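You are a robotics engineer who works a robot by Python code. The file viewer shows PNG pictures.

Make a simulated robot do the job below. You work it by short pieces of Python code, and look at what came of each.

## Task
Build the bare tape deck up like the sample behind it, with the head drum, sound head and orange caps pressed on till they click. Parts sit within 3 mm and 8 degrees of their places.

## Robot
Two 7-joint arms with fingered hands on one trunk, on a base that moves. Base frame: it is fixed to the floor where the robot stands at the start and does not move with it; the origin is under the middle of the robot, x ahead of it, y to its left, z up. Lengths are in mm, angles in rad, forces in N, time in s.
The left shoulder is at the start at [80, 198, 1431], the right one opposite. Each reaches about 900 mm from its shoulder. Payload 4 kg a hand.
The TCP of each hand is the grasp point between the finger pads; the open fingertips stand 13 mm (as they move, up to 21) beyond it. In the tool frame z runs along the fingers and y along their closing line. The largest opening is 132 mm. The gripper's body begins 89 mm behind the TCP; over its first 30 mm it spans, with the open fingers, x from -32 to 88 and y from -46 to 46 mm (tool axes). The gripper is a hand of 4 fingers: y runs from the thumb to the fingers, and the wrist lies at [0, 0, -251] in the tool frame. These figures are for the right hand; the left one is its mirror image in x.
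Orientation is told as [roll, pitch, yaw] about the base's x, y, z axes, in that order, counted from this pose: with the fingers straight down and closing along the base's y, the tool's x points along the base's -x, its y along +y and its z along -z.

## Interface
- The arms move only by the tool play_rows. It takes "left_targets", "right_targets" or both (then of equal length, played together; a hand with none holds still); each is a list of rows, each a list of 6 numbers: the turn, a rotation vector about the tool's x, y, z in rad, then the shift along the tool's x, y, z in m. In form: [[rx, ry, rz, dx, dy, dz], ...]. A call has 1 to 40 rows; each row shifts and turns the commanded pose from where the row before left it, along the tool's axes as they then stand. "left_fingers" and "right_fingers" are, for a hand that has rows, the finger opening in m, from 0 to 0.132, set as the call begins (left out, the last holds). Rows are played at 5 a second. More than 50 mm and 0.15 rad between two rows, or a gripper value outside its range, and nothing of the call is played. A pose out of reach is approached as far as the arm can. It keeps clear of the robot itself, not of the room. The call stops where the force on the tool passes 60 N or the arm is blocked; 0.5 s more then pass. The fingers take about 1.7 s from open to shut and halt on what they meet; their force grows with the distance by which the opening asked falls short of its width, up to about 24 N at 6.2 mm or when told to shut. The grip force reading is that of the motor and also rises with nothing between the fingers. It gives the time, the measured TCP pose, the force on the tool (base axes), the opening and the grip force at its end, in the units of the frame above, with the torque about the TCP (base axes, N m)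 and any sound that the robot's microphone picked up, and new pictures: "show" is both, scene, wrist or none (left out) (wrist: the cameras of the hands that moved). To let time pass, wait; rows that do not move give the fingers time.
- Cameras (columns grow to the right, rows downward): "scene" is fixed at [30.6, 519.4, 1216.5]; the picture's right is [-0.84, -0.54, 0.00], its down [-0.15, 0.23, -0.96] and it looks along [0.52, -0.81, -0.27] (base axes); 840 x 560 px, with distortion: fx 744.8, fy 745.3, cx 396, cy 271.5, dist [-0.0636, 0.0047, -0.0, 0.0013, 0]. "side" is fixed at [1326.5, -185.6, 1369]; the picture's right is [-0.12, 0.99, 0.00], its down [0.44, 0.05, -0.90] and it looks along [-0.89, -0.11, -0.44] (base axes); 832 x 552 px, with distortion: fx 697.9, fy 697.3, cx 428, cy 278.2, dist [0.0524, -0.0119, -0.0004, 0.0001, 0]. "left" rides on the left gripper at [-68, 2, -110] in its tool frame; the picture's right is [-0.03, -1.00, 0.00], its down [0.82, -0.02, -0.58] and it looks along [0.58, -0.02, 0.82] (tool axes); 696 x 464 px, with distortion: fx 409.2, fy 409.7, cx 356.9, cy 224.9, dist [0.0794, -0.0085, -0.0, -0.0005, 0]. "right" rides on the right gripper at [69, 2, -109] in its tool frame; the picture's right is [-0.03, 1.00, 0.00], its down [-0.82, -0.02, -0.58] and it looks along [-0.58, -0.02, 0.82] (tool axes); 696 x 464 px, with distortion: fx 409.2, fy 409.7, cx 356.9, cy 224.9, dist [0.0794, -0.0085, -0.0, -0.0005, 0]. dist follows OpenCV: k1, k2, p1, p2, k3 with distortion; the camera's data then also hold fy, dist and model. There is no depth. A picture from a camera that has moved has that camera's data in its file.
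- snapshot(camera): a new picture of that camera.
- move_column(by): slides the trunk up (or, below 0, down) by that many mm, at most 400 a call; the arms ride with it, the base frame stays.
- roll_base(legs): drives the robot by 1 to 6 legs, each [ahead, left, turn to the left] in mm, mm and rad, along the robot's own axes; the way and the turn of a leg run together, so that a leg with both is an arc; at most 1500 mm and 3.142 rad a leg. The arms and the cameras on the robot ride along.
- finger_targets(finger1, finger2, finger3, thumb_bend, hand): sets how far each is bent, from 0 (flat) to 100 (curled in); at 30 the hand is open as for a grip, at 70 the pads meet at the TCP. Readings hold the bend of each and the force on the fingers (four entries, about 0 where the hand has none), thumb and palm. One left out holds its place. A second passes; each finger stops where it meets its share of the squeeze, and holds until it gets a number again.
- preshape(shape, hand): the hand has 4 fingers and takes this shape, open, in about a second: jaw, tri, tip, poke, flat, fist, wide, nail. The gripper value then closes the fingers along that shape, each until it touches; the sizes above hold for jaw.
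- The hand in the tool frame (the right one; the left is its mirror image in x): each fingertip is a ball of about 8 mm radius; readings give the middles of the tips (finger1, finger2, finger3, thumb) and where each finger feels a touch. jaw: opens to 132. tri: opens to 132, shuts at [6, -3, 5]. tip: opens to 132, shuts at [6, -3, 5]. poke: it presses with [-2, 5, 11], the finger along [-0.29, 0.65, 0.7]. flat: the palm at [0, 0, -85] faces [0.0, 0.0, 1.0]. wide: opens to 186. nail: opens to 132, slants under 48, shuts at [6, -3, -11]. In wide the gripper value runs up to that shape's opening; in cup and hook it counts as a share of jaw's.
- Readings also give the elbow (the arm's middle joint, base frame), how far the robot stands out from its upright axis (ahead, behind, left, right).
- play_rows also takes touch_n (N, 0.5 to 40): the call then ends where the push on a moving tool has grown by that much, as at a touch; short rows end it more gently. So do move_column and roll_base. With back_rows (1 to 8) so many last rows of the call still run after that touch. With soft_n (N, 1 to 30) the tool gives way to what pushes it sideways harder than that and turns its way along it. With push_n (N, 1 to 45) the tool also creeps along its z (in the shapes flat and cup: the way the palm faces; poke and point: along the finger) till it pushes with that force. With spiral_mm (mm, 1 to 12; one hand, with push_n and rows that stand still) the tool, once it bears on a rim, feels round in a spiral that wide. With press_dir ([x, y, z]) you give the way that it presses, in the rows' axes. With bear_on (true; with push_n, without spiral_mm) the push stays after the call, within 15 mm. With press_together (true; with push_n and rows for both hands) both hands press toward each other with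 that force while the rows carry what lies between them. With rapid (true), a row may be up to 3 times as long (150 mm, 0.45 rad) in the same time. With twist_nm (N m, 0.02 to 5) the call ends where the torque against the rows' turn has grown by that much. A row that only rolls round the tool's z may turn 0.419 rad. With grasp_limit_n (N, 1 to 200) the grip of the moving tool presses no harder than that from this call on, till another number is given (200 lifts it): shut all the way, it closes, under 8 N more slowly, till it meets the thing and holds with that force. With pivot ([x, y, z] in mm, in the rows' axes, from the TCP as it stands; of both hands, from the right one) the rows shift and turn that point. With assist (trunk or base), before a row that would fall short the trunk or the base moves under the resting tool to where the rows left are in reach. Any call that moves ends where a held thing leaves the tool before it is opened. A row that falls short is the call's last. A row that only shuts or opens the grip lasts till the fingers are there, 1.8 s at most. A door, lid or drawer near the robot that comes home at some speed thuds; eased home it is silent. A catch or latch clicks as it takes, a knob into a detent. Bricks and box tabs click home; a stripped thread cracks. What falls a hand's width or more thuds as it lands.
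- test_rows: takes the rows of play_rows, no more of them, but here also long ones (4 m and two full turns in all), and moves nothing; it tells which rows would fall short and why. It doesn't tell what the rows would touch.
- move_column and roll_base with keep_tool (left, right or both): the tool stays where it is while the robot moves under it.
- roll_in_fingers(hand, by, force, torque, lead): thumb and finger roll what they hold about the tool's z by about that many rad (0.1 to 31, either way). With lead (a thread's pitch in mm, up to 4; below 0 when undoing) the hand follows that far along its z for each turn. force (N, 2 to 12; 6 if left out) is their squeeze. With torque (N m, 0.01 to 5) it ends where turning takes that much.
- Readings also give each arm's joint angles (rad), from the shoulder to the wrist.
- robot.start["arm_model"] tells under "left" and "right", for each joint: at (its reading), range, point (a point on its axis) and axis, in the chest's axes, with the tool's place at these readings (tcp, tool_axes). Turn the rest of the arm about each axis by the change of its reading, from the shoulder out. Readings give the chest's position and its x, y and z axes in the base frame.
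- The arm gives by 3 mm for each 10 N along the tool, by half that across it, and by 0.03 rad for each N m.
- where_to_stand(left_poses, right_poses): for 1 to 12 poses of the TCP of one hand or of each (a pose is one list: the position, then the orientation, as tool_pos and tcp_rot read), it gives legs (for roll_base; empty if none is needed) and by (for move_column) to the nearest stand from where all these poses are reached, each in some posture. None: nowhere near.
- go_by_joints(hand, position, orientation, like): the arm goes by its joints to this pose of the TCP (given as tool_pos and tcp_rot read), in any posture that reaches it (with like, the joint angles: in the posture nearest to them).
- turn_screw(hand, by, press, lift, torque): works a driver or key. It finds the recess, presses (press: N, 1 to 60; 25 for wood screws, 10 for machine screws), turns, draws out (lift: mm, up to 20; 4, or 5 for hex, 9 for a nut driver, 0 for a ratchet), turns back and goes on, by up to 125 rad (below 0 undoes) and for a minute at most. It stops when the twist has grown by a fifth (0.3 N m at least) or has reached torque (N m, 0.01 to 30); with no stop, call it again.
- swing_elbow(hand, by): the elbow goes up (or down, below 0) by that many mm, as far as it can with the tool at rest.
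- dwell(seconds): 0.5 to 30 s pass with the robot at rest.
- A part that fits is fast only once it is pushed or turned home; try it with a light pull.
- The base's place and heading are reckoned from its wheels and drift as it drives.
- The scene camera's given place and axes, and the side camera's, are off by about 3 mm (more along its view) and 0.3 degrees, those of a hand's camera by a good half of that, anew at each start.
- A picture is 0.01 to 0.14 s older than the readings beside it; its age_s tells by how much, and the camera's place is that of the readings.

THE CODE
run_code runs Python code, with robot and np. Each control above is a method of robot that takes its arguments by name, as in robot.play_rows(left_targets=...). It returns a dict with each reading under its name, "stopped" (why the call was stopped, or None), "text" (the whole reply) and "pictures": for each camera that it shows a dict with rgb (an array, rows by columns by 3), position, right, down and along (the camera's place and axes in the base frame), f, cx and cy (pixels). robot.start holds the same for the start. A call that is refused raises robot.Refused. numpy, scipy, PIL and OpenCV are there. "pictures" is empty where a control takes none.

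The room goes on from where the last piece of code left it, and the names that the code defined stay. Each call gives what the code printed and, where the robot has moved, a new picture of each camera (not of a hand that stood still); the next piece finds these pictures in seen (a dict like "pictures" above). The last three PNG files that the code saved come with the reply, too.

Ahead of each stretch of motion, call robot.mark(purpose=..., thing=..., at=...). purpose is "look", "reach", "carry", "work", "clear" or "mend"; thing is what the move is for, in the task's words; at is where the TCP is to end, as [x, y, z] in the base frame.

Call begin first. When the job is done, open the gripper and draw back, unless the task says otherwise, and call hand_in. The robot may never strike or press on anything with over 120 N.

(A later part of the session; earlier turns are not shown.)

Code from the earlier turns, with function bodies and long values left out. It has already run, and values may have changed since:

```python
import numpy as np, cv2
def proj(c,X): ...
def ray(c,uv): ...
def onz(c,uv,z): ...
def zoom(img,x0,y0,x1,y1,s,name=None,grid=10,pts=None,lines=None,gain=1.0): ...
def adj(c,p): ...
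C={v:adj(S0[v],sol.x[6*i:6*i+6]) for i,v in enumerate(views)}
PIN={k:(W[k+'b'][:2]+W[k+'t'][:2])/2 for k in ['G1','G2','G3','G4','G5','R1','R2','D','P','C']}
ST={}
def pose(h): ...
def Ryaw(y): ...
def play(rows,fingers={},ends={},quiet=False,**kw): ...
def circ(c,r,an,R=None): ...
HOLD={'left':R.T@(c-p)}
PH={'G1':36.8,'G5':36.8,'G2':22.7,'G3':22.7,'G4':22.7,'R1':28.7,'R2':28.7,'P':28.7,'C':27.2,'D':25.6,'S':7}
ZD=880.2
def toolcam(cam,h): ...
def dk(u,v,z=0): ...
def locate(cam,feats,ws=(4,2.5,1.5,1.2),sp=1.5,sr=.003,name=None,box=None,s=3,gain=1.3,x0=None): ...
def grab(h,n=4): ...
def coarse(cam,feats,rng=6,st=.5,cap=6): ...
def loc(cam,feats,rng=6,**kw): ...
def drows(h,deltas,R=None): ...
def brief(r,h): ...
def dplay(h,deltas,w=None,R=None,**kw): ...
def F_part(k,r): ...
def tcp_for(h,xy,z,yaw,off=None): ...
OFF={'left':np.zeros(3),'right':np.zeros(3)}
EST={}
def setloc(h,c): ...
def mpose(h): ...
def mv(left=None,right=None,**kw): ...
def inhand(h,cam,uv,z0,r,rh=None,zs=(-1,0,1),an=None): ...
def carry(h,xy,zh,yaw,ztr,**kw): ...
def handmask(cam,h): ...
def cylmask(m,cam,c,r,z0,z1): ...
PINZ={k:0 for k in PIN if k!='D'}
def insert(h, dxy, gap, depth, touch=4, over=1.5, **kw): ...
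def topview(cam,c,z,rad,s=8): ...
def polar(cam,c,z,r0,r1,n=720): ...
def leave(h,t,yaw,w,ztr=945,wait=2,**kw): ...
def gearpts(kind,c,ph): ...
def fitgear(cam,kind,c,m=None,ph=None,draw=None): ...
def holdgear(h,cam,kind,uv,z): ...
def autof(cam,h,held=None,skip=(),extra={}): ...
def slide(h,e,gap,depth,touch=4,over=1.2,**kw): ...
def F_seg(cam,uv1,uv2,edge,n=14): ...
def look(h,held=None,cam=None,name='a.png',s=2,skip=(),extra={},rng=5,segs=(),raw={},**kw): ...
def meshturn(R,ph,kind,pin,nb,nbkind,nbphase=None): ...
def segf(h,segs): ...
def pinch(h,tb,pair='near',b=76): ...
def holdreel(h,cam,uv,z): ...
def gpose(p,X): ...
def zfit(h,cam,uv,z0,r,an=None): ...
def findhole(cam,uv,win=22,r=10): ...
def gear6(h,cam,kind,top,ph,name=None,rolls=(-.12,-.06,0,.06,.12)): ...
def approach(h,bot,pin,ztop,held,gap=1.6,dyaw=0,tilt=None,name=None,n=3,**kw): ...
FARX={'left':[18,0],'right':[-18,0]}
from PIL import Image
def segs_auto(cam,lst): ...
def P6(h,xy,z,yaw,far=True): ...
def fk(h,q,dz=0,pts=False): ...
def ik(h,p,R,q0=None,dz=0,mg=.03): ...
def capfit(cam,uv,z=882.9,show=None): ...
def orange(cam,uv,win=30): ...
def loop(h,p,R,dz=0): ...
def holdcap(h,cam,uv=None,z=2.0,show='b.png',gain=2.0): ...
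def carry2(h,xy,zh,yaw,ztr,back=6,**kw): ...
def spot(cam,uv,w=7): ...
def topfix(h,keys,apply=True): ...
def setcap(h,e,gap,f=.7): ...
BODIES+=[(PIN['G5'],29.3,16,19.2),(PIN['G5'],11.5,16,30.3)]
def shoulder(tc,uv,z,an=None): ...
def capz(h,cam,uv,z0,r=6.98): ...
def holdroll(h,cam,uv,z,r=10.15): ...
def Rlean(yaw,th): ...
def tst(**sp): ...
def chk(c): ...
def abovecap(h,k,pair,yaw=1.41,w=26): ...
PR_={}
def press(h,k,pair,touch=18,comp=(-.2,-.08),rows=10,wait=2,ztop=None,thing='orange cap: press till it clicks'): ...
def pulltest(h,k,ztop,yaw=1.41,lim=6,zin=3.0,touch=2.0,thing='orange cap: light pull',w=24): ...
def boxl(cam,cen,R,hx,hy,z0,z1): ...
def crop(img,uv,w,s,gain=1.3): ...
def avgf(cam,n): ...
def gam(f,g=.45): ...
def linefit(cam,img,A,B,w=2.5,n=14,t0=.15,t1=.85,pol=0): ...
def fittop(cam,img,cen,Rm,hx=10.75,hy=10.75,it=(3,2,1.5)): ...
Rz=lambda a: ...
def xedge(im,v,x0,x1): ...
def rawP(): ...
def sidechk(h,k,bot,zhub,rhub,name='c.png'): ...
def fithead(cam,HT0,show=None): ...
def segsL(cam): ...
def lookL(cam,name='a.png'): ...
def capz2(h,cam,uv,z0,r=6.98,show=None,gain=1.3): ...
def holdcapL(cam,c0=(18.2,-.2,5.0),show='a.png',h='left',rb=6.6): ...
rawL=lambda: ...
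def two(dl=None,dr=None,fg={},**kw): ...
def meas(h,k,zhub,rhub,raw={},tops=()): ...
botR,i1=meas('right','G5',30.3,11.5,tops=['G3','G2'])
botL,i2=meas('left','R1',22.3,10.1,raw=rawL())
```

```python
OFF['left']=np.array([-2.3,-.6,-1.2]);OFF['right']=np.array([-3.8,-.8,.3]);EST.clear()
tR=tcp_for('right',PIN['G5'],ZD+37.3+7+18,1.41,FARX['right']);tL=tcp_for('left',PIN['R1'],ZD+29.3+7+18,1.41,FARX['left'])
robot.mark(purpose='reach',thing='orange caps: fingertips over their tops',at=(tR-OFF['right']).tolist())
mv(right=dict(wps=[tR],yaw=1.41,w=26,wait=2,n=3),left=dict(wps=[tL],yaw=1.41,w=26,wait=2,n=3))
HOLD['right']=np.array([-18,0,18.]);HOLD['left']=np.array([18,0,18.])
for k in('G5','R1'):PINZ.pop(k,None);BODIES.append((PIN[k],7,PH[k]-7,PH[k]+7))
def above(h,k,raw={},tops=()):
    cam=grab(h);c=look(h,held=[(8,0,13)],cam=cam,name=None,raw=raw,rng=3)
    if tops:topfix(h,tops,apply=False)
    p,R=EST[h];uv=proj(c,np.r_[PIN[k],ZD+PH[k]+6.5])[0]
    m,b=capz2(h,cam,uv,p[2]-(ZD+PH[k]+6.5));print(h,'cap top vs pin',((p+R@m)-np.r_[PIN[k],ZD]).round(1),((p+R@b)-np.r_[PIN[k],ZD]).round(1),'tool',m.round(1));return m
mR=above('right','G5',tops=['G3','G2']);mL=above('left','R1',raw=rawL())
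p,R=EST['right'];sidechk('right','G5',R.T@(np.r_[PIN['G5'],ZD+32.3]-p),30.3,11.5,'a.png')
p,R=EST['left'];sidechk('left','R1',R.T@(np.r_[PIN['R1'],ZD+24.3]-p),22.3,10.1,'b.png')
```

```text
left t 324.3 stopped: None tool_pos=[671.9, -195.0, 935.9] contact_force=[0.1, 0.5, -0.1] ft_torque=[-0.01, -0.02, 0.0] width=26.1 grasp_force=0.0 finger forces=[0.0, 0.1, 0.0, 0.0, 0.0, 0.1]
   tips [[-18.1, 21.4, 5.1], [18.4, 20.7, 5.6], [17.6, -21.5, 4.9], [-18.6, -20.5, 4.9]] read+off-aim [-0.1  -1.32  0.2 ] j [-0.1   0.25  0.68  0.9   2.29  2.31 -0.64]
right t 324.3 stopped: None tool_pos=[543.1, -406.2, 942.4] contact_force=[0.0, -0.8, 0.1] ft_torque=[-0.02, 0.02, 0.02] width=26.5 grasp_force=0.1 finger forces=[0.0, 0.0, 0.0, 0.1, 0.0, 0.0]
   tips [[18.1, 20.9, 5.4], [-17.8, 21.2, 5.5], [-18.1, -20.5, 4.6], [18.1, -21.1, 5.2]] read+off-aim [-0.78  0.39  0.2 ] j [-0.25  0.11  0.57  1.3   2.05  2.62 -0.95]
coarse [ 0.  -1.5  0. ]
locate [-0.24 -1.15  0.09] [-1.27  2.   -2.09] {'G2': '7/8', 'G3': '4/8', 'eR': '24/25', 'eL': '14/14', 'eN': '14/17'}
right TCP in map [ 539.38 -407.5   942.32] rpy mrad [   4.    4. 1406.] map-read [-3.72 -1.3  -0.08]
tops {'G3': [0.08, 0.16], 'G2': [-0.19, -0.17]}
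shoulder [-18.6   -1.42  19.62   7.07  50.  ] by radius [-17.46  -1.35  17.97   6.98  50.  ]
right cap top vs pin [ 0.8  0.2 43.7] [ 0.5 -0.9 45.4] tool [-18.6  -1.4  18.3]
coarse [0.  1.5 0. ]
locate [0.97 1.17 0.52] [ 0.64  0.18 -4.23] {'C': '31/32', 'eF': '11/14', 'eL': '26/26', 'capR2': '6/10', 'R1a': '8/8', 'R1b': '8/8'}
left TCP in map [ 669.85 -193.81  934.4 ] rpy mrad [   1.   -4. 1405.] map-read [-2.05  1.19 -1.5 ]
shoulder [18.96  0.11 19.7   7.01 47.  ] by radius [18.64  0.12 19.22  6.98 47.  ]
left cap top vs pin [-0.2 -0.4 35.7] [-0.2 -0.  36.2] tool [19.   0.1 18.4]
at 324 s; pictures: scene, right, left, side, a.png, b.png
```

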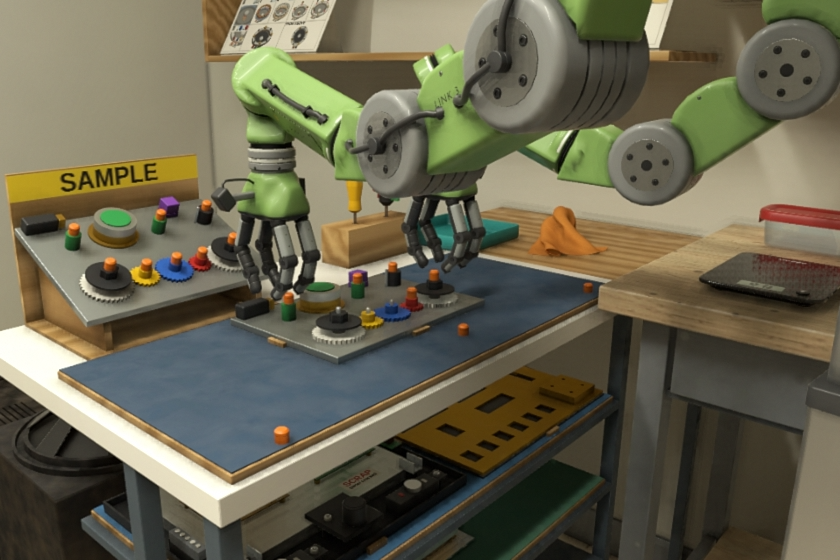

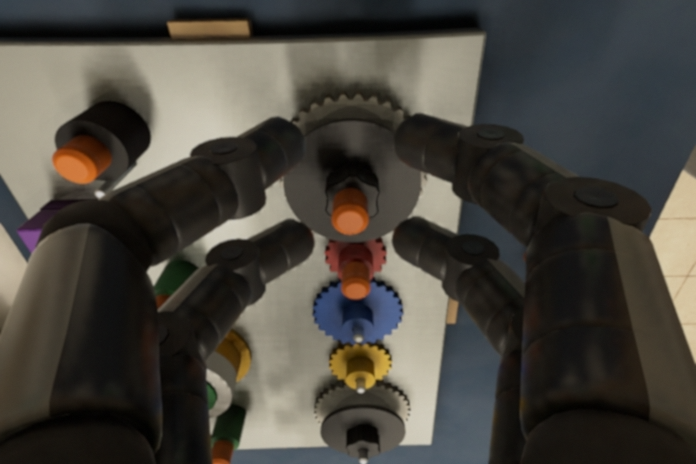

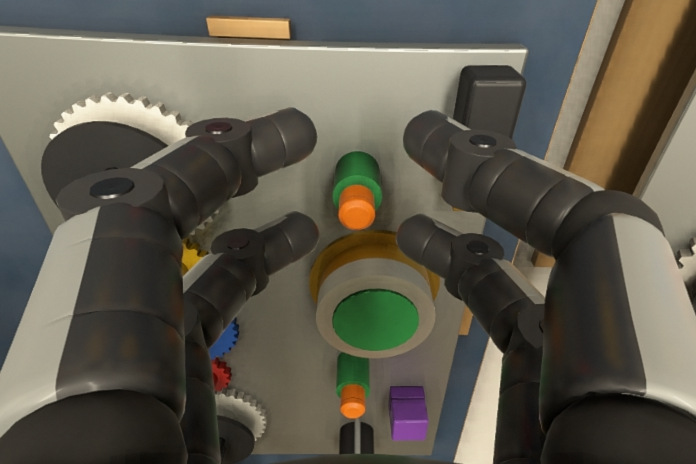

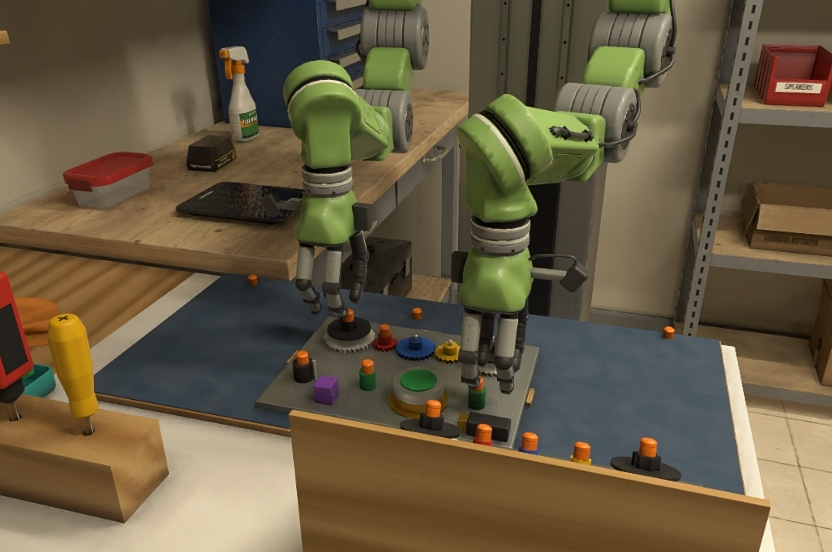

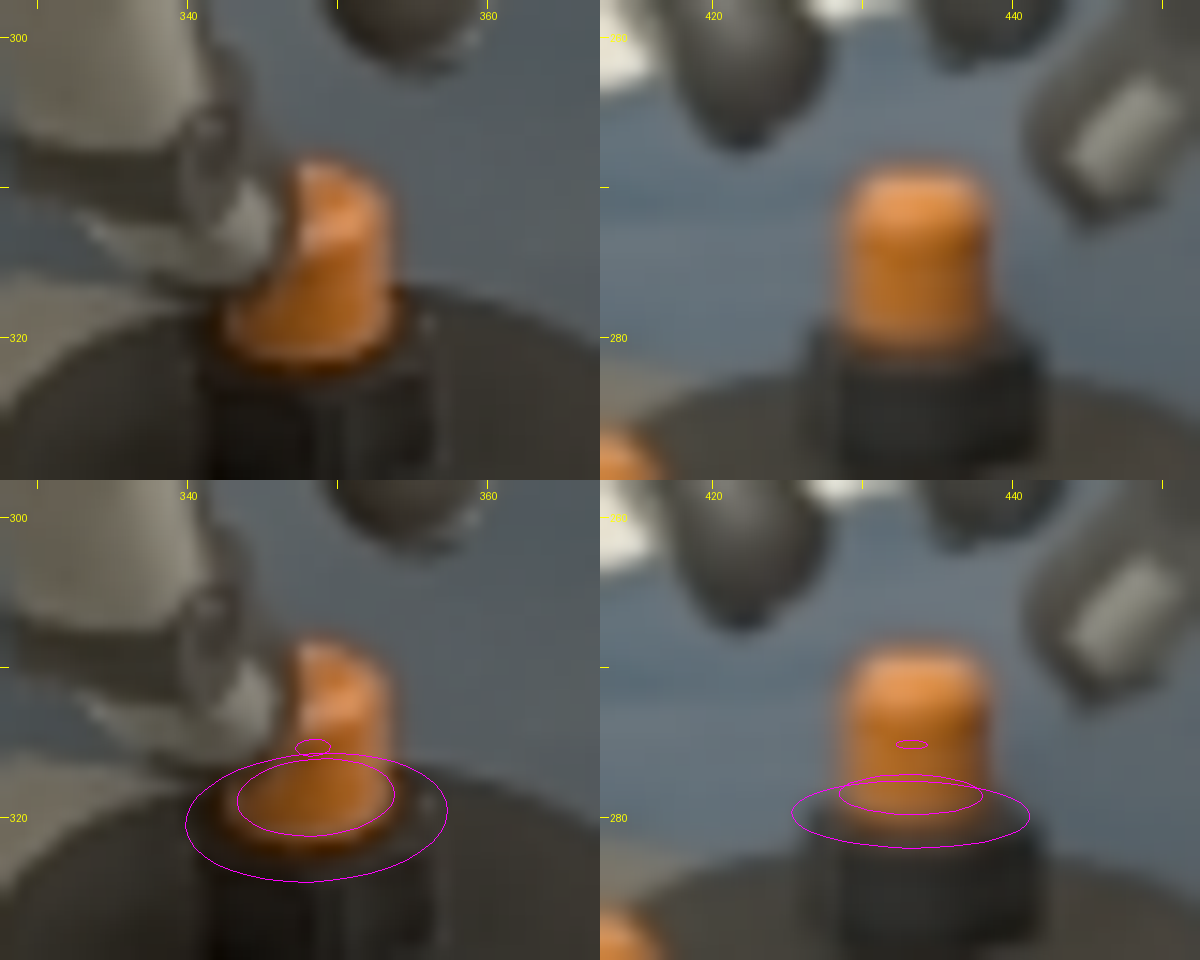

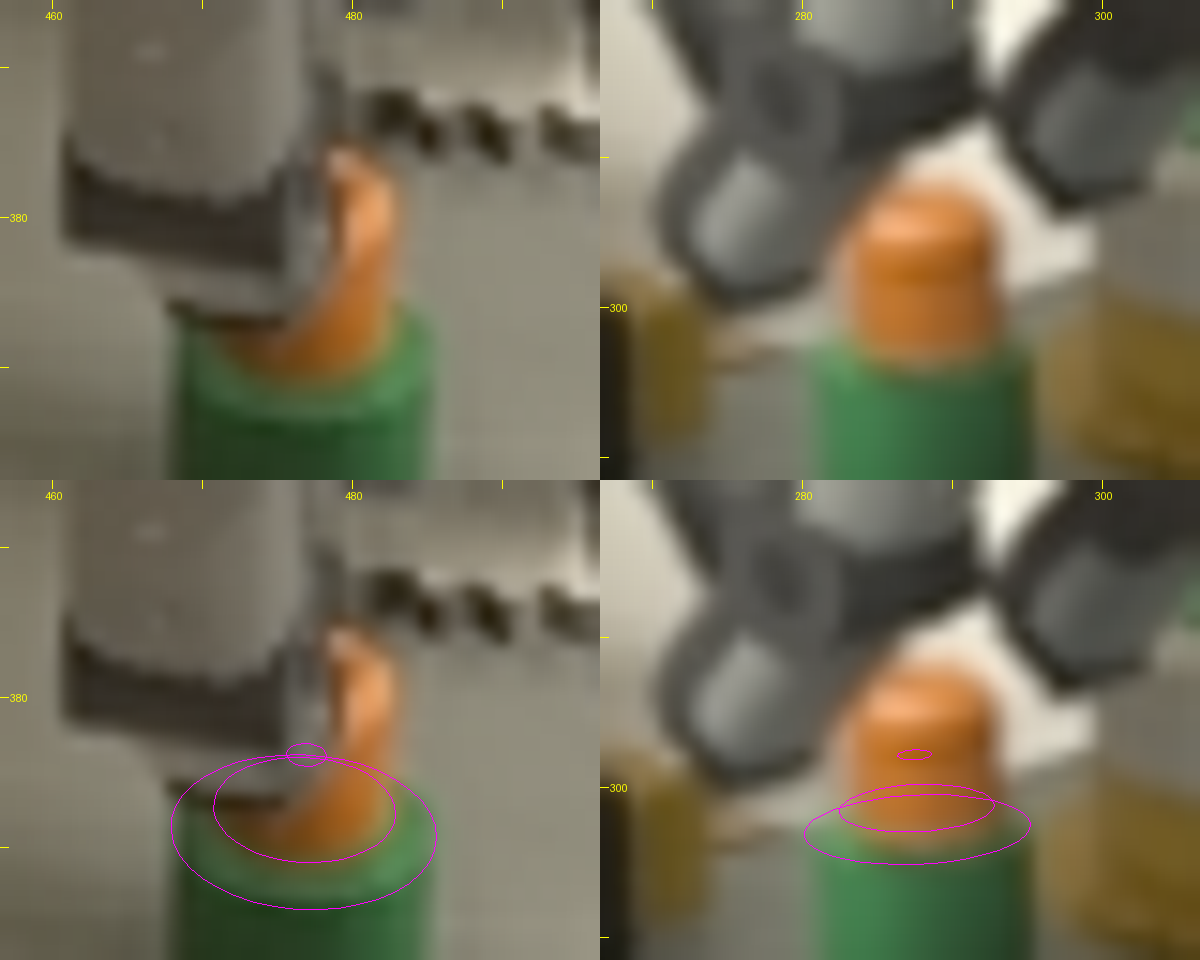

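```python
def press2(h,m,comp,touch=18,rows=10,wait=3,pair=None):
    pair=np.array(FARX[h] if pair is None else pair,float);p,R=mpose(h);e=(R@np.r_[m[:2]-pair,0])[:2];gap=m[2]-14.5;print('press: off',e.round(1),'gap',round(gap,1))
    robot.mark(purpose='work',thing='orange cap: press till it clicks',at=(pose(h)[0]+[*e,-gap-2]).tolist())
    z0=pose(h)[0].copy();pre=[[*(e*.42),0]]*2+[[0,0,0]]*wait+[[0,0,-max(gap-.4,0)]]
    r=dplay(h,pre+[[*comp,-1.5]]*rows,w=0,R=R,touch_n=touch,grasp_limit_n=10);EST.pop(h,None)
    n=int(r['stopped'].split('row ')[1].split()[0])-len(pre) if r['stopped'] else rows
    PR_[h]=np.array(comp)*n*.3
    print('moved',(pose(h)[0]-z0).round(1),'press rows',n,ST[h+'_fingertips']);return 'snap' in str(r.get('heard'))
okR=press2('right',np.array([-18.3,-1.35,18.2]),(-.2,-.08));print(okR)
```

```text
press: off [1.4 0.1] gap 3.7
t 328.4 stopped: stopped in row 14 (right hand): the force on the tool changed by as much as was asked; the commanded pose now lies on the row's line, as far along as the tool got tool_pos=[545.2, -406.7, 938.3] contact_force=[1.2, -0.2, 2.8] ft_torque=[0.05, 0.0, -0.02] width=0.2 grasp_force=5.0 finger forces=[0.1, 0.0, 0.1, 0.0, 0.0, 0.0]
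  >> heard snap
  >> stopped in row 14 (right hand) the force on the tool changed by as much as was asked; the commanded pose now lies on the row's line, as far along as the tool got
moved [ 2.1 -0.5 -4.1] press rows 8 [[17.8, 5.5, 6.0], [-18.2, 6.1, 4.6], [-16.4, -4.6, 4.2], [18.5, -5.3, 4.7]]
True
at 328 s; pictures: scene, right, side
```

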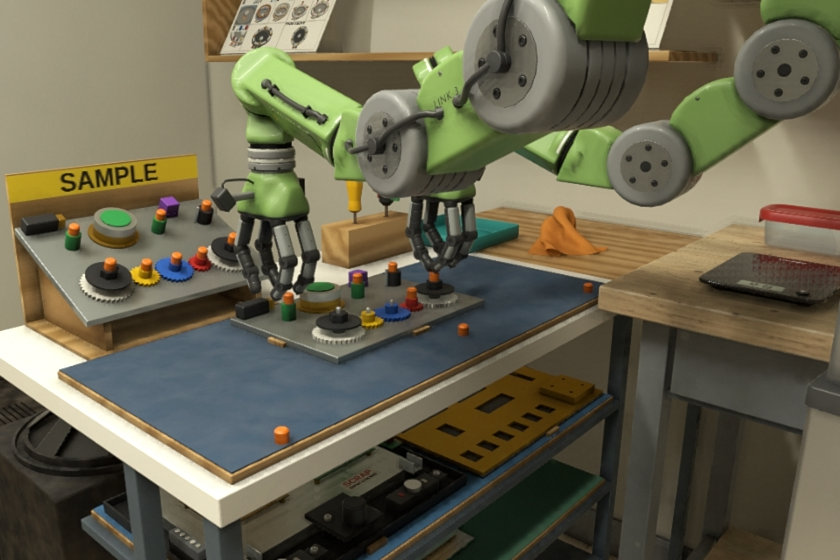

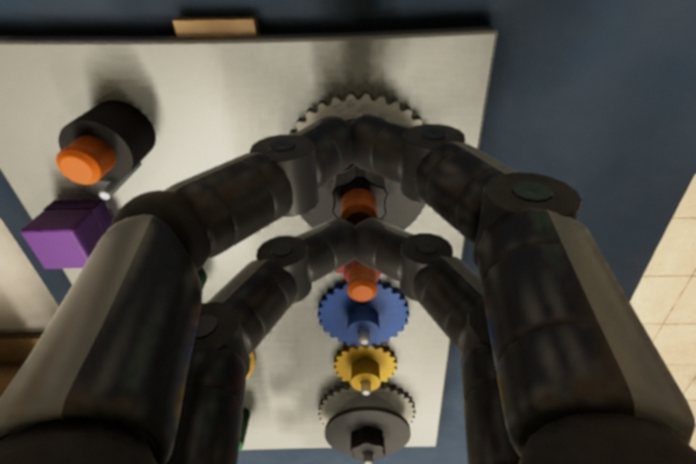

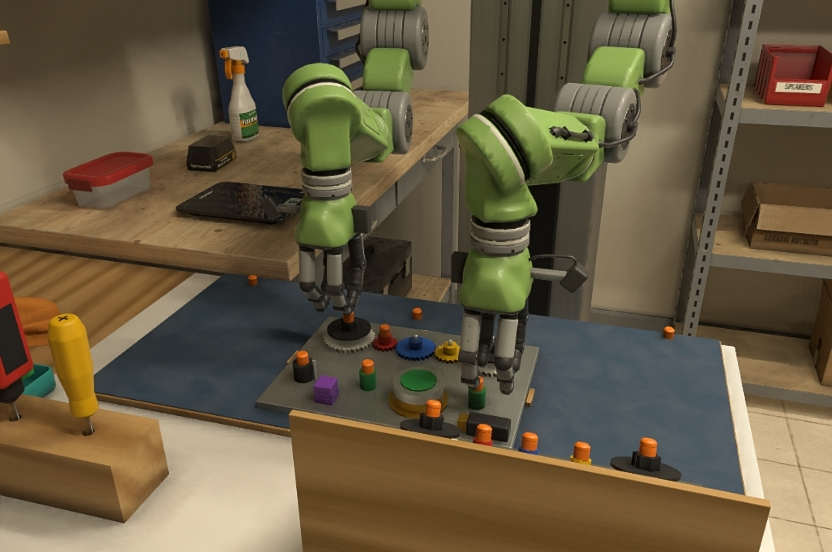

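```python
EST.pop('left',None);mL=above('left','R1',raw=rawL())
okL=press2('left',mL+[-.3,0,-.2],(-.16,.17));print(okL,ST['right_contact_force'])
```

```text
coarse [ 0.5 -0.5  0. ]
locate [ 1.29 -0.95  0.59] [ 0.82  0.25 -5.32] {'C': '28/29', 'eF': '12/14', 'eL': '26/26', 'capR2': '5/10', 'R1a': '8/8', 'R1b': '8/8'}
left TCP in map [ 670.45 -193.87  934.22] rpy mrad [   1.   -4. 1405.] map-read [-1.55  0.93 -1.78]
shoulder [19.02  0.72 19.52  6.99 43.  ] by radius [18.84  0.73 19.26  6.98 43.  ]
left cap top vs pin [-0.2 -0.4 35.7] [-0.2 -0.2 36. ] tool [19.   0.7 18.2]
press: off [-0.8 -0.6] gap 3.5
t 332.9 stopped: stopped in row 16 (left hand): the force on the tool changed by as much as was asked; the commanded pose now lies on the row's line, as far along as the tool got tool_pos=[672.0, -193.9, 931.6] contact_force=[0.7, -0.5, 2.9] ft_torque=[-0.05, -0.03, 0.02] width=0.0 grasp_force=9.4 finger forces=[0.1, 0.0, 0.0, 0.1, 0.0, 0.0]
  >> heard snap
  >> stopped in row 16 (left hand) the force on the tool changed by as much as was asked; the commanded pose now lies on the row's line, as far along as the tool got
moved [ 0.   0.9 -4.4] press rows 10 [[-17.8, 5.9, 5.7], [17.9, 6.7, 4.2], [18.1, -3.1, 3.8], [-19.7, -4.3, 5.1]]
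True [0.4, 0.3, 2.3]
at 333 s; pictures: scene, left, side
```

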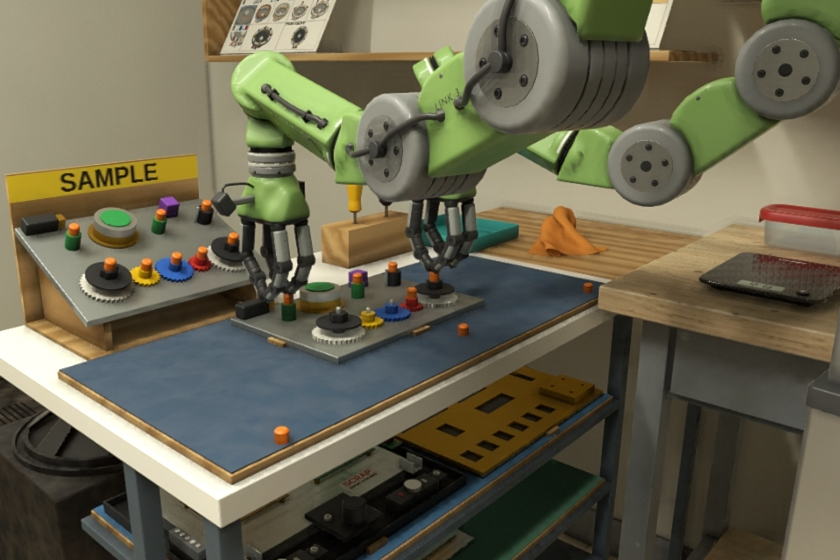

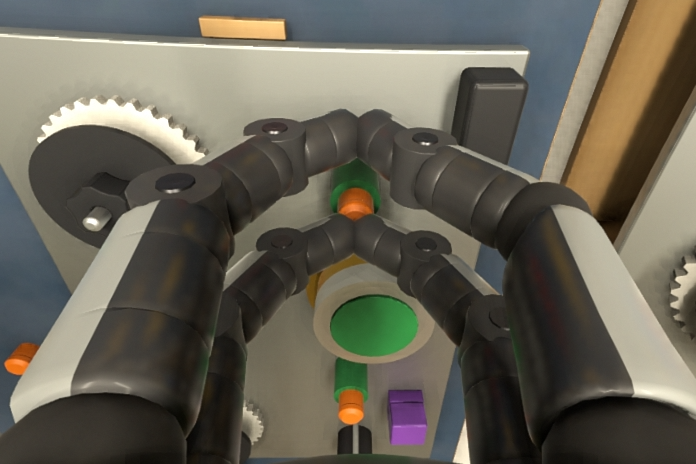

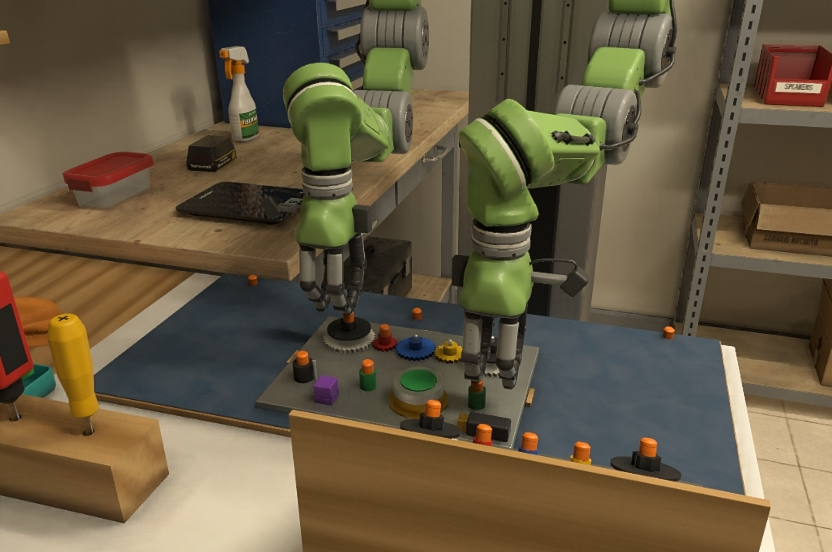

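```python
def pull2(spec,zin=3.6,w=24):
    D={}
    for h,ztop in spec.items():
        EST.pop(h,None);dz=ztop+zin-mpose(h)[0][2]+1.7;D[h]=[np.r_[-PR_[h],.5],[0,0,0],[0,0,(dz-.5)*.35],[0,0,(dz-.5)*.45],[0,0,(dz-.5)*.2]]
    h0=list(spec)[0];robot.mark(purpose='work',thing='orange caps: light pull',at=(pose(h0)[0]+np.sum(D[h0],0)).tolist())
    r=two(D.get('left'),D.get('right'),{h:w for h in spec},touch_n=8)
    if r['stopped']:return
    for h in spec:print(h,'top below tcp',round(mpose(h)[0][2]-spec[h],1))
    r=play({h:[[0.]*6] for h in spec},{h:0 for h in spec},quiet=True,grasp_limit_n=6)
    if min(sorted(ST[h+'_finger forces'])[-2] for h in spec)<2.5:r=play({h:[[0.]*6]*2 for h in spec},{},quiet=True)
    for h in spec:
        print(h,ST[h+'_finger forces'],r.get(h+'_mean force'),r.get(h+'_touch'));z0=pose(h)[0][2]
        q=dplay(h,[[0,0,.5]]*6,R=Ryaw(1.41),touch_n=2.);EST.pop(h,None)
        print('rose',round(pose(h)[0][2]-z0,1),'HOLDS' if q['stopped'] and 'pop' not in str(q.get('heard')) else 'CHECK')
pull2({'right':ZD+42.4,'left':ZD+34.4})
```

```text
left t 334.9 stopped: None tool_pos=[671.2, -194.8, 918.3] contact_force=[-0.4, -0.7, 0.6] ft_torque=[0.03, -0.01, 0.0] width=24.0 grasp_force=0.0 finger forces=[0.1, 0.1, 0.0, 0.0, 0.0, 0.1]
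   moved [ -0.8  -0.9 -13.3]
right t 334.9 stopped: None tool_pos=[544.7, -405.8, 927.9] contact_force=[-0.1, -0.6, 0.1] ft_torque=[0.0, -0.01, -0.02] width=24.3 grasp_force=0.1 finger forces=[0.1, 0.1, 0.0, 0.1, 0.0, 0.0]
   moved [ -0.4   0.  -11.4]
right top below tcp 5.2
left top below tcp 1.9
right [0.1, 4.9, 4.8, 0.0, 0.0, 0.0] [0.02, 0.24, -0.24] [None, [-16.1, 8.1, 4.5], [-17.5, -6.1, 5.2], None]
t 338.1 stopped: stopped in row 5 (right hand): the force on the tool changed by as much as was asked; the commanded pose now lies on the row's line, as far along as the tool got tool_pos=[545.1, -405.7, 928.2] contact_force=[-0.4, 2.5, -1.7] ft_torque=[-0.02, 0.01, 0.01] width=3.0 grasp_force=6.0 finger forces=[0.1, 5.8, 4.7, 0.1, 0.0, 0.0]
  >> right_touch [None, [-16.5, 8.0, 4.8], [-16.8, -5.6, 4.6], None]
  >> stopped in row 5 (right hand) the force on the tool changed by as much as was asked; the commanded pose now lies on the row's line, as far along as the tool got
rose 0.5 HOLDS
left [0.1, 4.6, 5.1, 0.0, 0.0, 0.0] [-0.14, -0.18, -0.03] [None, [18.4, 7.2, 4.9], [17.9, -7.2, 5.1], None]
t 339.5 stopped: stopped in row 5 (left hand): the force on the tool changed by as much as was asked; the commanded pose now lies on the row's line, as far along as the tool got tool_pos=[671.2, -194.3, 918.5] contact_force=[0.5, -1.4, -1.6] ft_torque=[0.03, -0.03, 0.03] width=0.0 grasp_force=6.1 finger forces=[0.0, 4.2, 5.1, 0.0, 0.0, 0.1]
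  >> left_touch [None, [18.1, 6.6, 5.4], [17.4, -7.3, 5.1], None]
  >> stopped in row 5 (left hand) the force on the tool changed by as much as was asked; the commanded pose now lies on the row's line, as far along as the tool got
rose 0.3 HOLDS
at 340 s; pictures: scene, right, left, side
```

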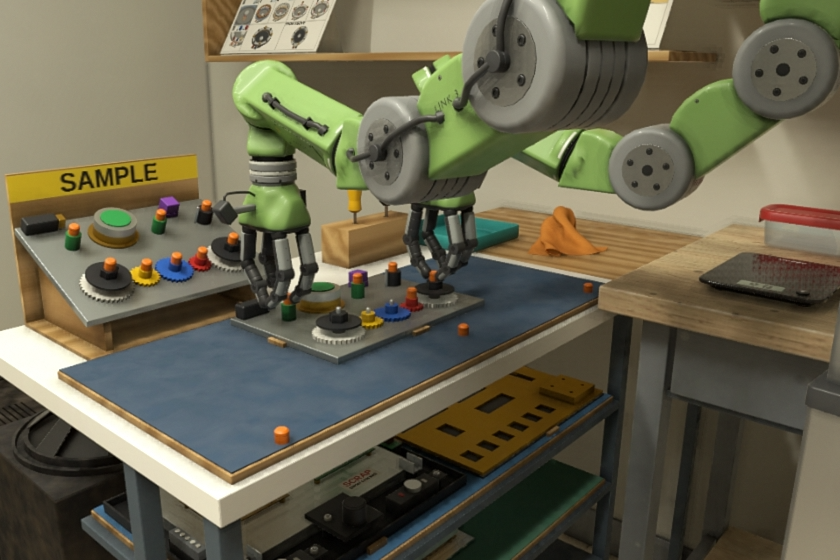

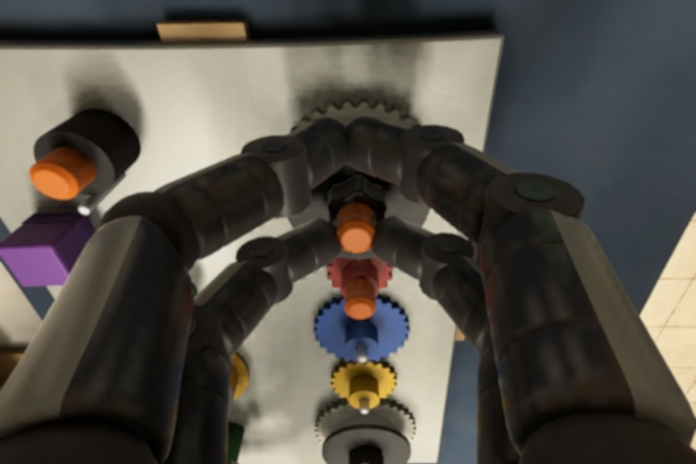

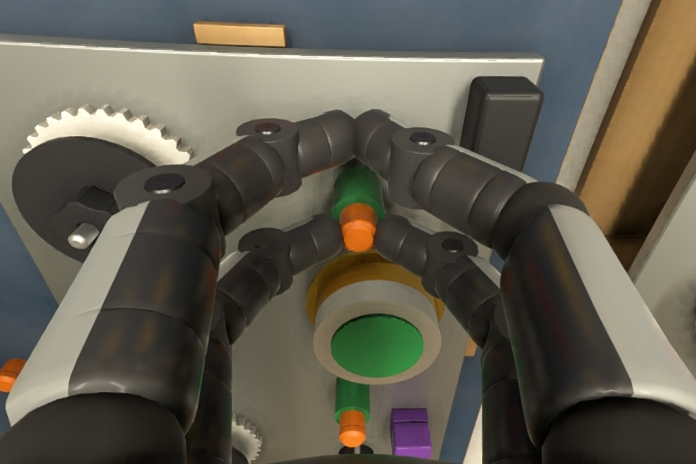

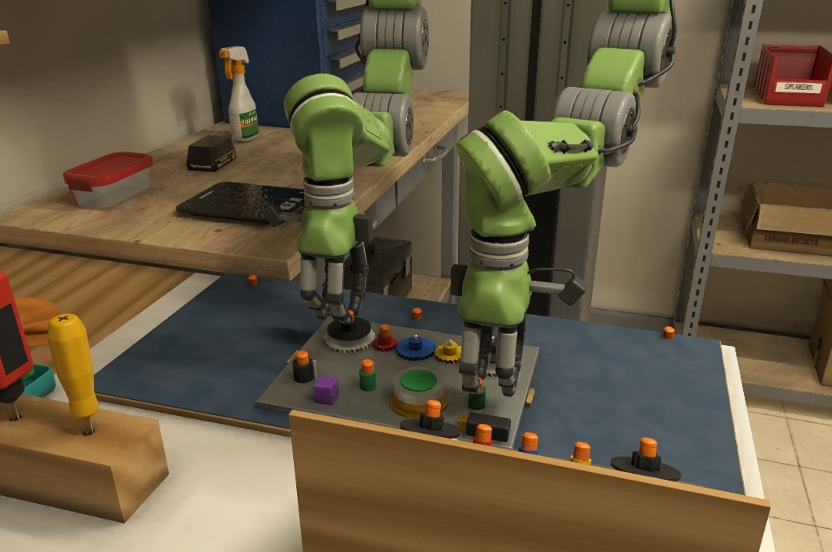

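```python
for k in('G5','R1'):
    BODIES[:]=[b for b in BODIES if not(np.allclose(b[0],PIN[k]) and b[1]==7)];BODIES.append((PIN[k],7,PH[k]-7,PH[k]+5.2))
camL=grab('left');tc=toolcam(camL,'left')
zoom(camL['rgb'],130,90,580,340,3,'a.png',grid=10)
def onx(tc,uv,x):
    d=ray(tc,uv);return tc['position']+d*(x-tc['position'][0])/d[0]
for hw in(9,10,11,12):
    print(hw,[onx(tc,uv,x).round(1) for uv,x in(((267,128),-18-hw),((423,138),-18-hw),((262,244),18-hw),((452,244),18-hw))])
print(ST['left_fingertips'])
```

```text
9 [array([-27. ,  23.9, -10.5]), array([-27. , -15.3, -14.3]), array([  9. ,  28.8, -12.2]), array([  9. , -29. , -10.4])]
10 [array([-28. ,  23.4, -12.9]), array([-28. , -14.8, -16.6]), array([  8. ,  28.5, -13.5]), array([  8. , -28.6, -11.7])]
11 [array([-29. ,  22.9, -15.4]), array([-29. , -14.4, -18.9]), array([  7. ,  28.1, -14.8]), array([  7. , -28.2, -13. ])]
12 [array([-30. ,  22.3, -17.8]), array([-30. , -14. , -21.3]), array([  6. ,  27.8, -16. ]), array([  6. , -27.8, -14.3])]
[[-17.6, 8.3, 4.4], [17.6, 11.9, 5.1], [18.1, -13.2, 5.5], [-19.2, -3.8, 5.0]]
at 340 s; pictures: a.png
```

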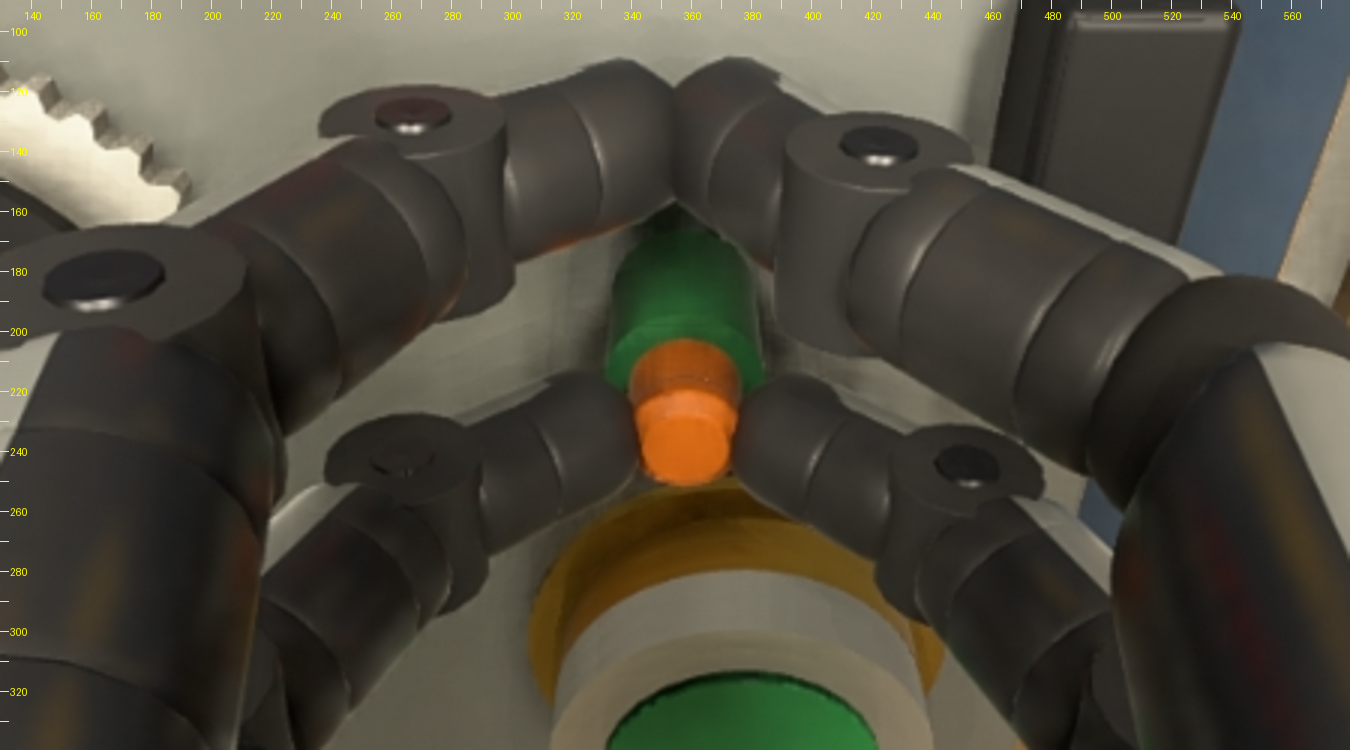

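```python
cap4=np.array([376.4,-584.9]);cap3=np.array([463.1,38.1]);cap1=np.array([453,-311.4])
sdf=avgf('side',10)
E=[onz(C['side'],uv,895) for uv in((289,261),(200,250),(100,237),(0,225))];print(np.round(E,1))
e0=E[0][:2];ed=E[2][:2]-e0;ed/=np.linalg.norm(ed);nn=np.array([-ed[1],ed[0]]);print('edge dir',ed,'normal',nn,'cap dist',(cap4-e0)@nn)
for yw in(2.4,2.55,2.7,2.85):
    t=tcp_for('right',cap4,886,yw,FARX['right']);R=Ryaw(yw)
    ds=[((t+R@[sx,sy*y,z])[:2]-e0)@nn-r_ for sx in(18,-18) for sy in(1,-1) for y,z,r_ in((20,5,9),(36,-13,11))]
    q,err=ik('right',t-OFF['right'],R);q2,err2=ik('right',tcp_for('right',PIN['G3'],912,yw,FARX['right'])-OFF['right'],R,q0=q);q3,err3=ik('right',tcp_for('right',PIN['G2'],912,yw,FARX['right'])-OFF['right'],R,q0=q2);q4,err4=ik('right',tcp_for('right',cap1,886,yw,FARX['right'])-OFF['right'],R,q0=q2)
    print(yw,round(min(ds),1),q.round(2),round(err,1),q2.round(2),round(err2,1),q3.round(2),round(err3,1),q4.round(2),round(err4,1))
zoom(sdf.astype(np.uint8),150,200,400,330,5,'a.png')
print(ik('left',tcp_for('left',cap3,886,1.41,FARX['left'])-OFF['left'],Ryaw(1.41)))
```

```text
[[  340.1  -535.2   895. ]
 [  316.3  -694.4   895. ]
 [  285.4  -885.9   895. ]
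 [  256.7 -1087.5   895. ]]
edge dir [-0.15 -0.99] normal [ 0.99 -0.15] cap dist 43.531466956221074
2.4 12.6 [ 0.33 -0.28  0.73  1.41  2.25  2.38 -2.33] 0.0 [-0.44  0.26  0.48  1.1   2.28  2.33 -1.52] 0.0 [-0.53  0.34  0.42  1.05  2.31  2.29 -1.41] 0.0 [-0.46 -0.15  0.59  1.44  2.22  2.42 -1.57] 0.0
2.55 17.3 [ 0.32 -0.29  0.75  1.4   2.25  2.37 -2.46] 0.0 [-0.45  0.26  0.49  1.08  2.29  2.32 -1.66] 0.0 [-0.53  0.35  0.44  1.03  2.32  2.27 -1.54] 0.0 [-0.46 -0.15  0.61  1.42  2.23  2.4  -1.71] 0.0
2.7 22.3 [ 0.31 -0.3   0.78  1.38  2.26  2.36 -2.6 ] 0.0 [-0.45  0.26  0.51  1.06  2.3   2.31 -1.8 ] 0.0 [-0.54  0.35  0.45  1.01  2.33  2.26 -1.68] 0.0 [-0.47 -0.15  0.63  1.4   2.24  2.39 -1.85] 0.0
2.85 27.6 [ 0.3  -0.31  0.8   1.37  2.27  2.35 -2.73] 0.0 [-0.46  0.26  0.52  1.04  2.3   2.3  -1.94] 0.0 [-0.54  0.35  0.46  0.99  2.33  2.25 -1.82] 0.0 [-0.47 -0.16  0.65  1.38  2.24  2.38 -1.98] 0.0
(array([ 0.52, -0.67,  0.9 ,  1.61,  2.28,  2.34, -1.27]), np.float64(0.0008474228175433141))
at 340 s; pictures: a.png
```

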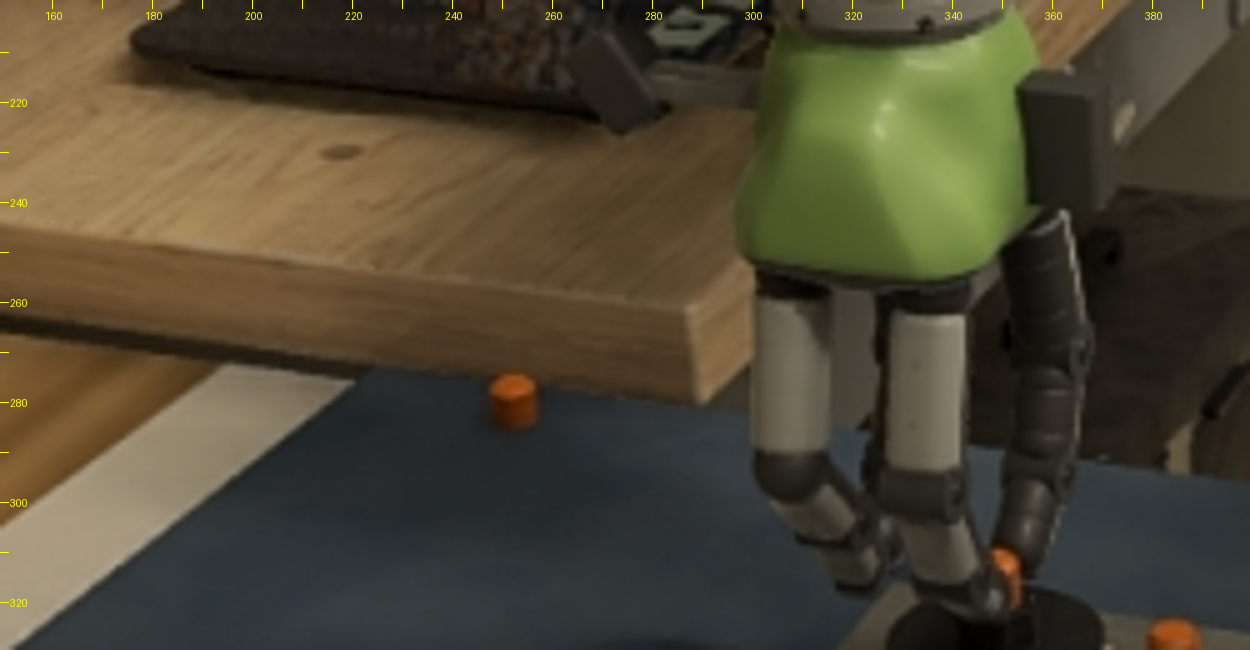

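```python
YG=2.6
t=tcp_for('right',cap4,886,YG,FARX['right']);q,_=ik('right',t-OFF['right'],Ryaw(YG));print(np.round(fk('right',q,0,True)[2]))
EST.clear();OFF['left']=np.array([-2.6,.5,-.8]);OFF['right']=np.array([-3.2,-1.,0.])
tR=tcp_for('right',cap4,908,YG,FARX['right']);tL=tcp_for('left',cap3,906,1.41,FARX['left'])
sR=leave('right',tR,YG,26,ztr=958);sL=leave('left',tL,1.41,26,ztr=950)
if tst(left=sL,right=sR):
    robot.mark(purpose='reach',thing='next two orange caps',at=(tR-OFF['right']).tolist())
    mv(left=sL,right=sR)
```

```text
[[  95. -390. 1479.]
 [  95. -390. 1379.]
 [  55. -363. 1218.]
 [ 144. -424. 1085.]
 [ 231. -482. 1078.]
 [ 396. -593. 1137.]
 [ 396. -593. 1067.]]
16 every row is in reach
left t 343.9 stopped: None tool_pos=[468.5, 54.8, 908.0] contact_force=[-0.1, -0.2, -0.3] ft_torque=[0.03, 0.05, -0.03] width=26.8 grasp_force=0.0 finger forces=[0.1, 0.1, 0.0, 0.0, 0.0, 0.1]
   tips [[-18.1, 22.0, 5.0], [18.5, 21.3, 5.5], [18.0, -21.5, 5.4], [-19.7, -20.6, 5.4]] read+off-aim [-0.08 -0.57  1.2 ] j [ 0.52 -0.7   0.99  1.59  2.24  2.4  -1.31]
right t 343.9 stopped: None tool_pos=[394.3, -592.1, 905.8] contact_force=[0.3, 0.2, 0.2] ft_torque=[0.02, -0.02, 0.0] width=26.7 grasp_force=0.0 finger forces=[0.0, 0.0, 0.0, 0.0, 0.1, 0.0]
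   tips [[19.0, 21.0, 5.3], [-18.0, 20.8, 5.2], [-17.5, -20.9, 4.8], [18.7, -20.2, 4.9]] read+off-aim [-0.72  1.08 -2.2 ] j [ 0.31 -0.41  1.01  1.25  2.27  2.35 -2.49]
at 344 s; pictures: scene, right, left, side
```

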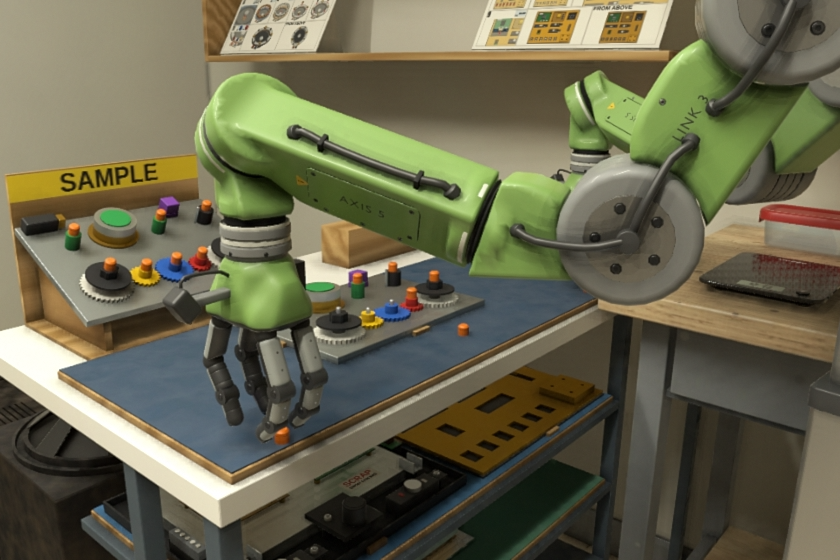

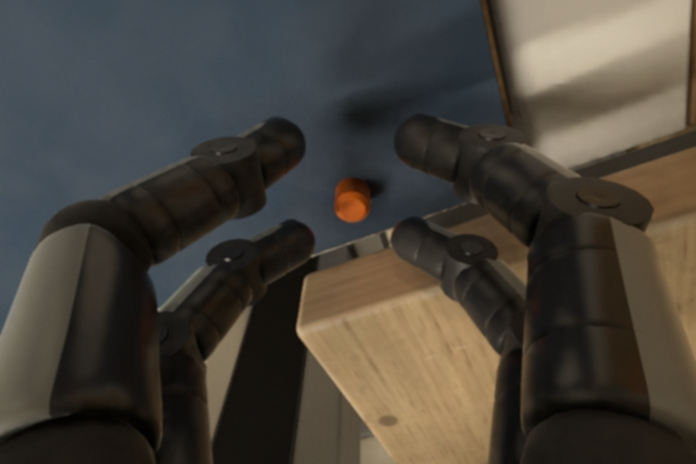

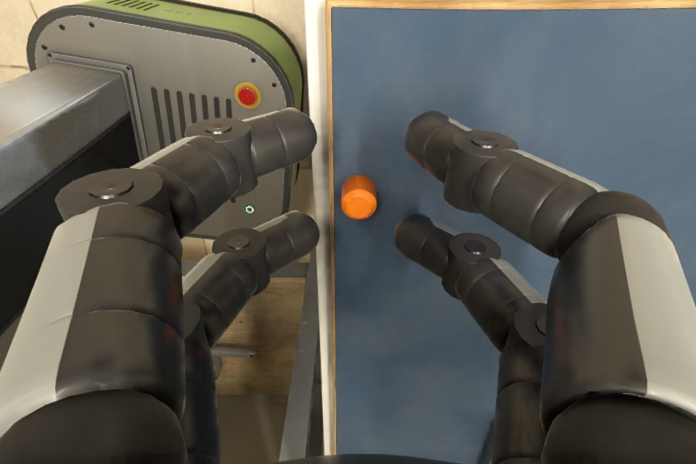

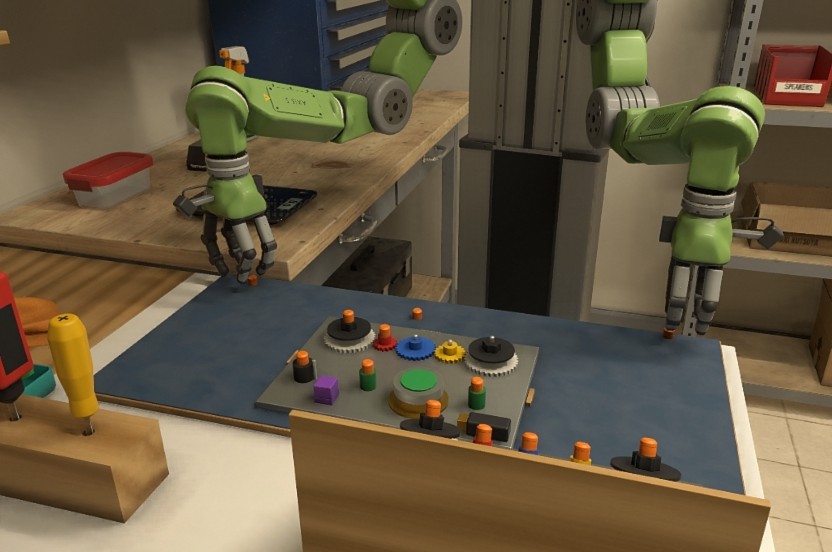

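```python
camR=grab('right',6);pr,Rr=pose('right');mR,bR=capz2('right',camR,(352,207),pr[2]-882.9,show='a.png',gain=2.);print((pr+Rr@mR).round(1),(pr+Rr@bR).round(1))
m_,b_=capz('right',camR,(352,207),pr[2]-882.9)
camL=grab('left');pl,Rl=pose('left');mL,bL=capz2('left',camL,(359,204),pl[2]-883.8,show='b.png');print((pl+Rl@mL).round(1),(pl+Rl@bL).round(1))
cW=adj(camR,np.r_[OFF['right'],0,0,0]);print([onz(cW,uv,895).round() for uv in((298,329),(400,300),(490,268))])
```

```text
shoulder [-16.06  -0.56  24.2    6.88  47.  ] by radius [-17.36  -0.63  26.22   6.98  47.  ]
[ 380.9 -583.3  882.9] [ 379.8 -582.5  880.9]
shoulder at assumed z [-15.97  -0.57  24.2    6.93  68.  ]  by radius [-16.55  -0.59  25.09   6.98  68.  ]
shoulder [17.9  -0.67 25.5   6.95 48.  ] by radius [18.3  -0.69 26.14  6.98 48.  ]
[466.3  37.  883.9] [466.3  36.5 883.2]
[array([ 344., -534.,  895.]), array([ 336., -580.,  895.]), array([ 333., -618.,  895.])]
at 344 s; pictures: a.png, b.png
```

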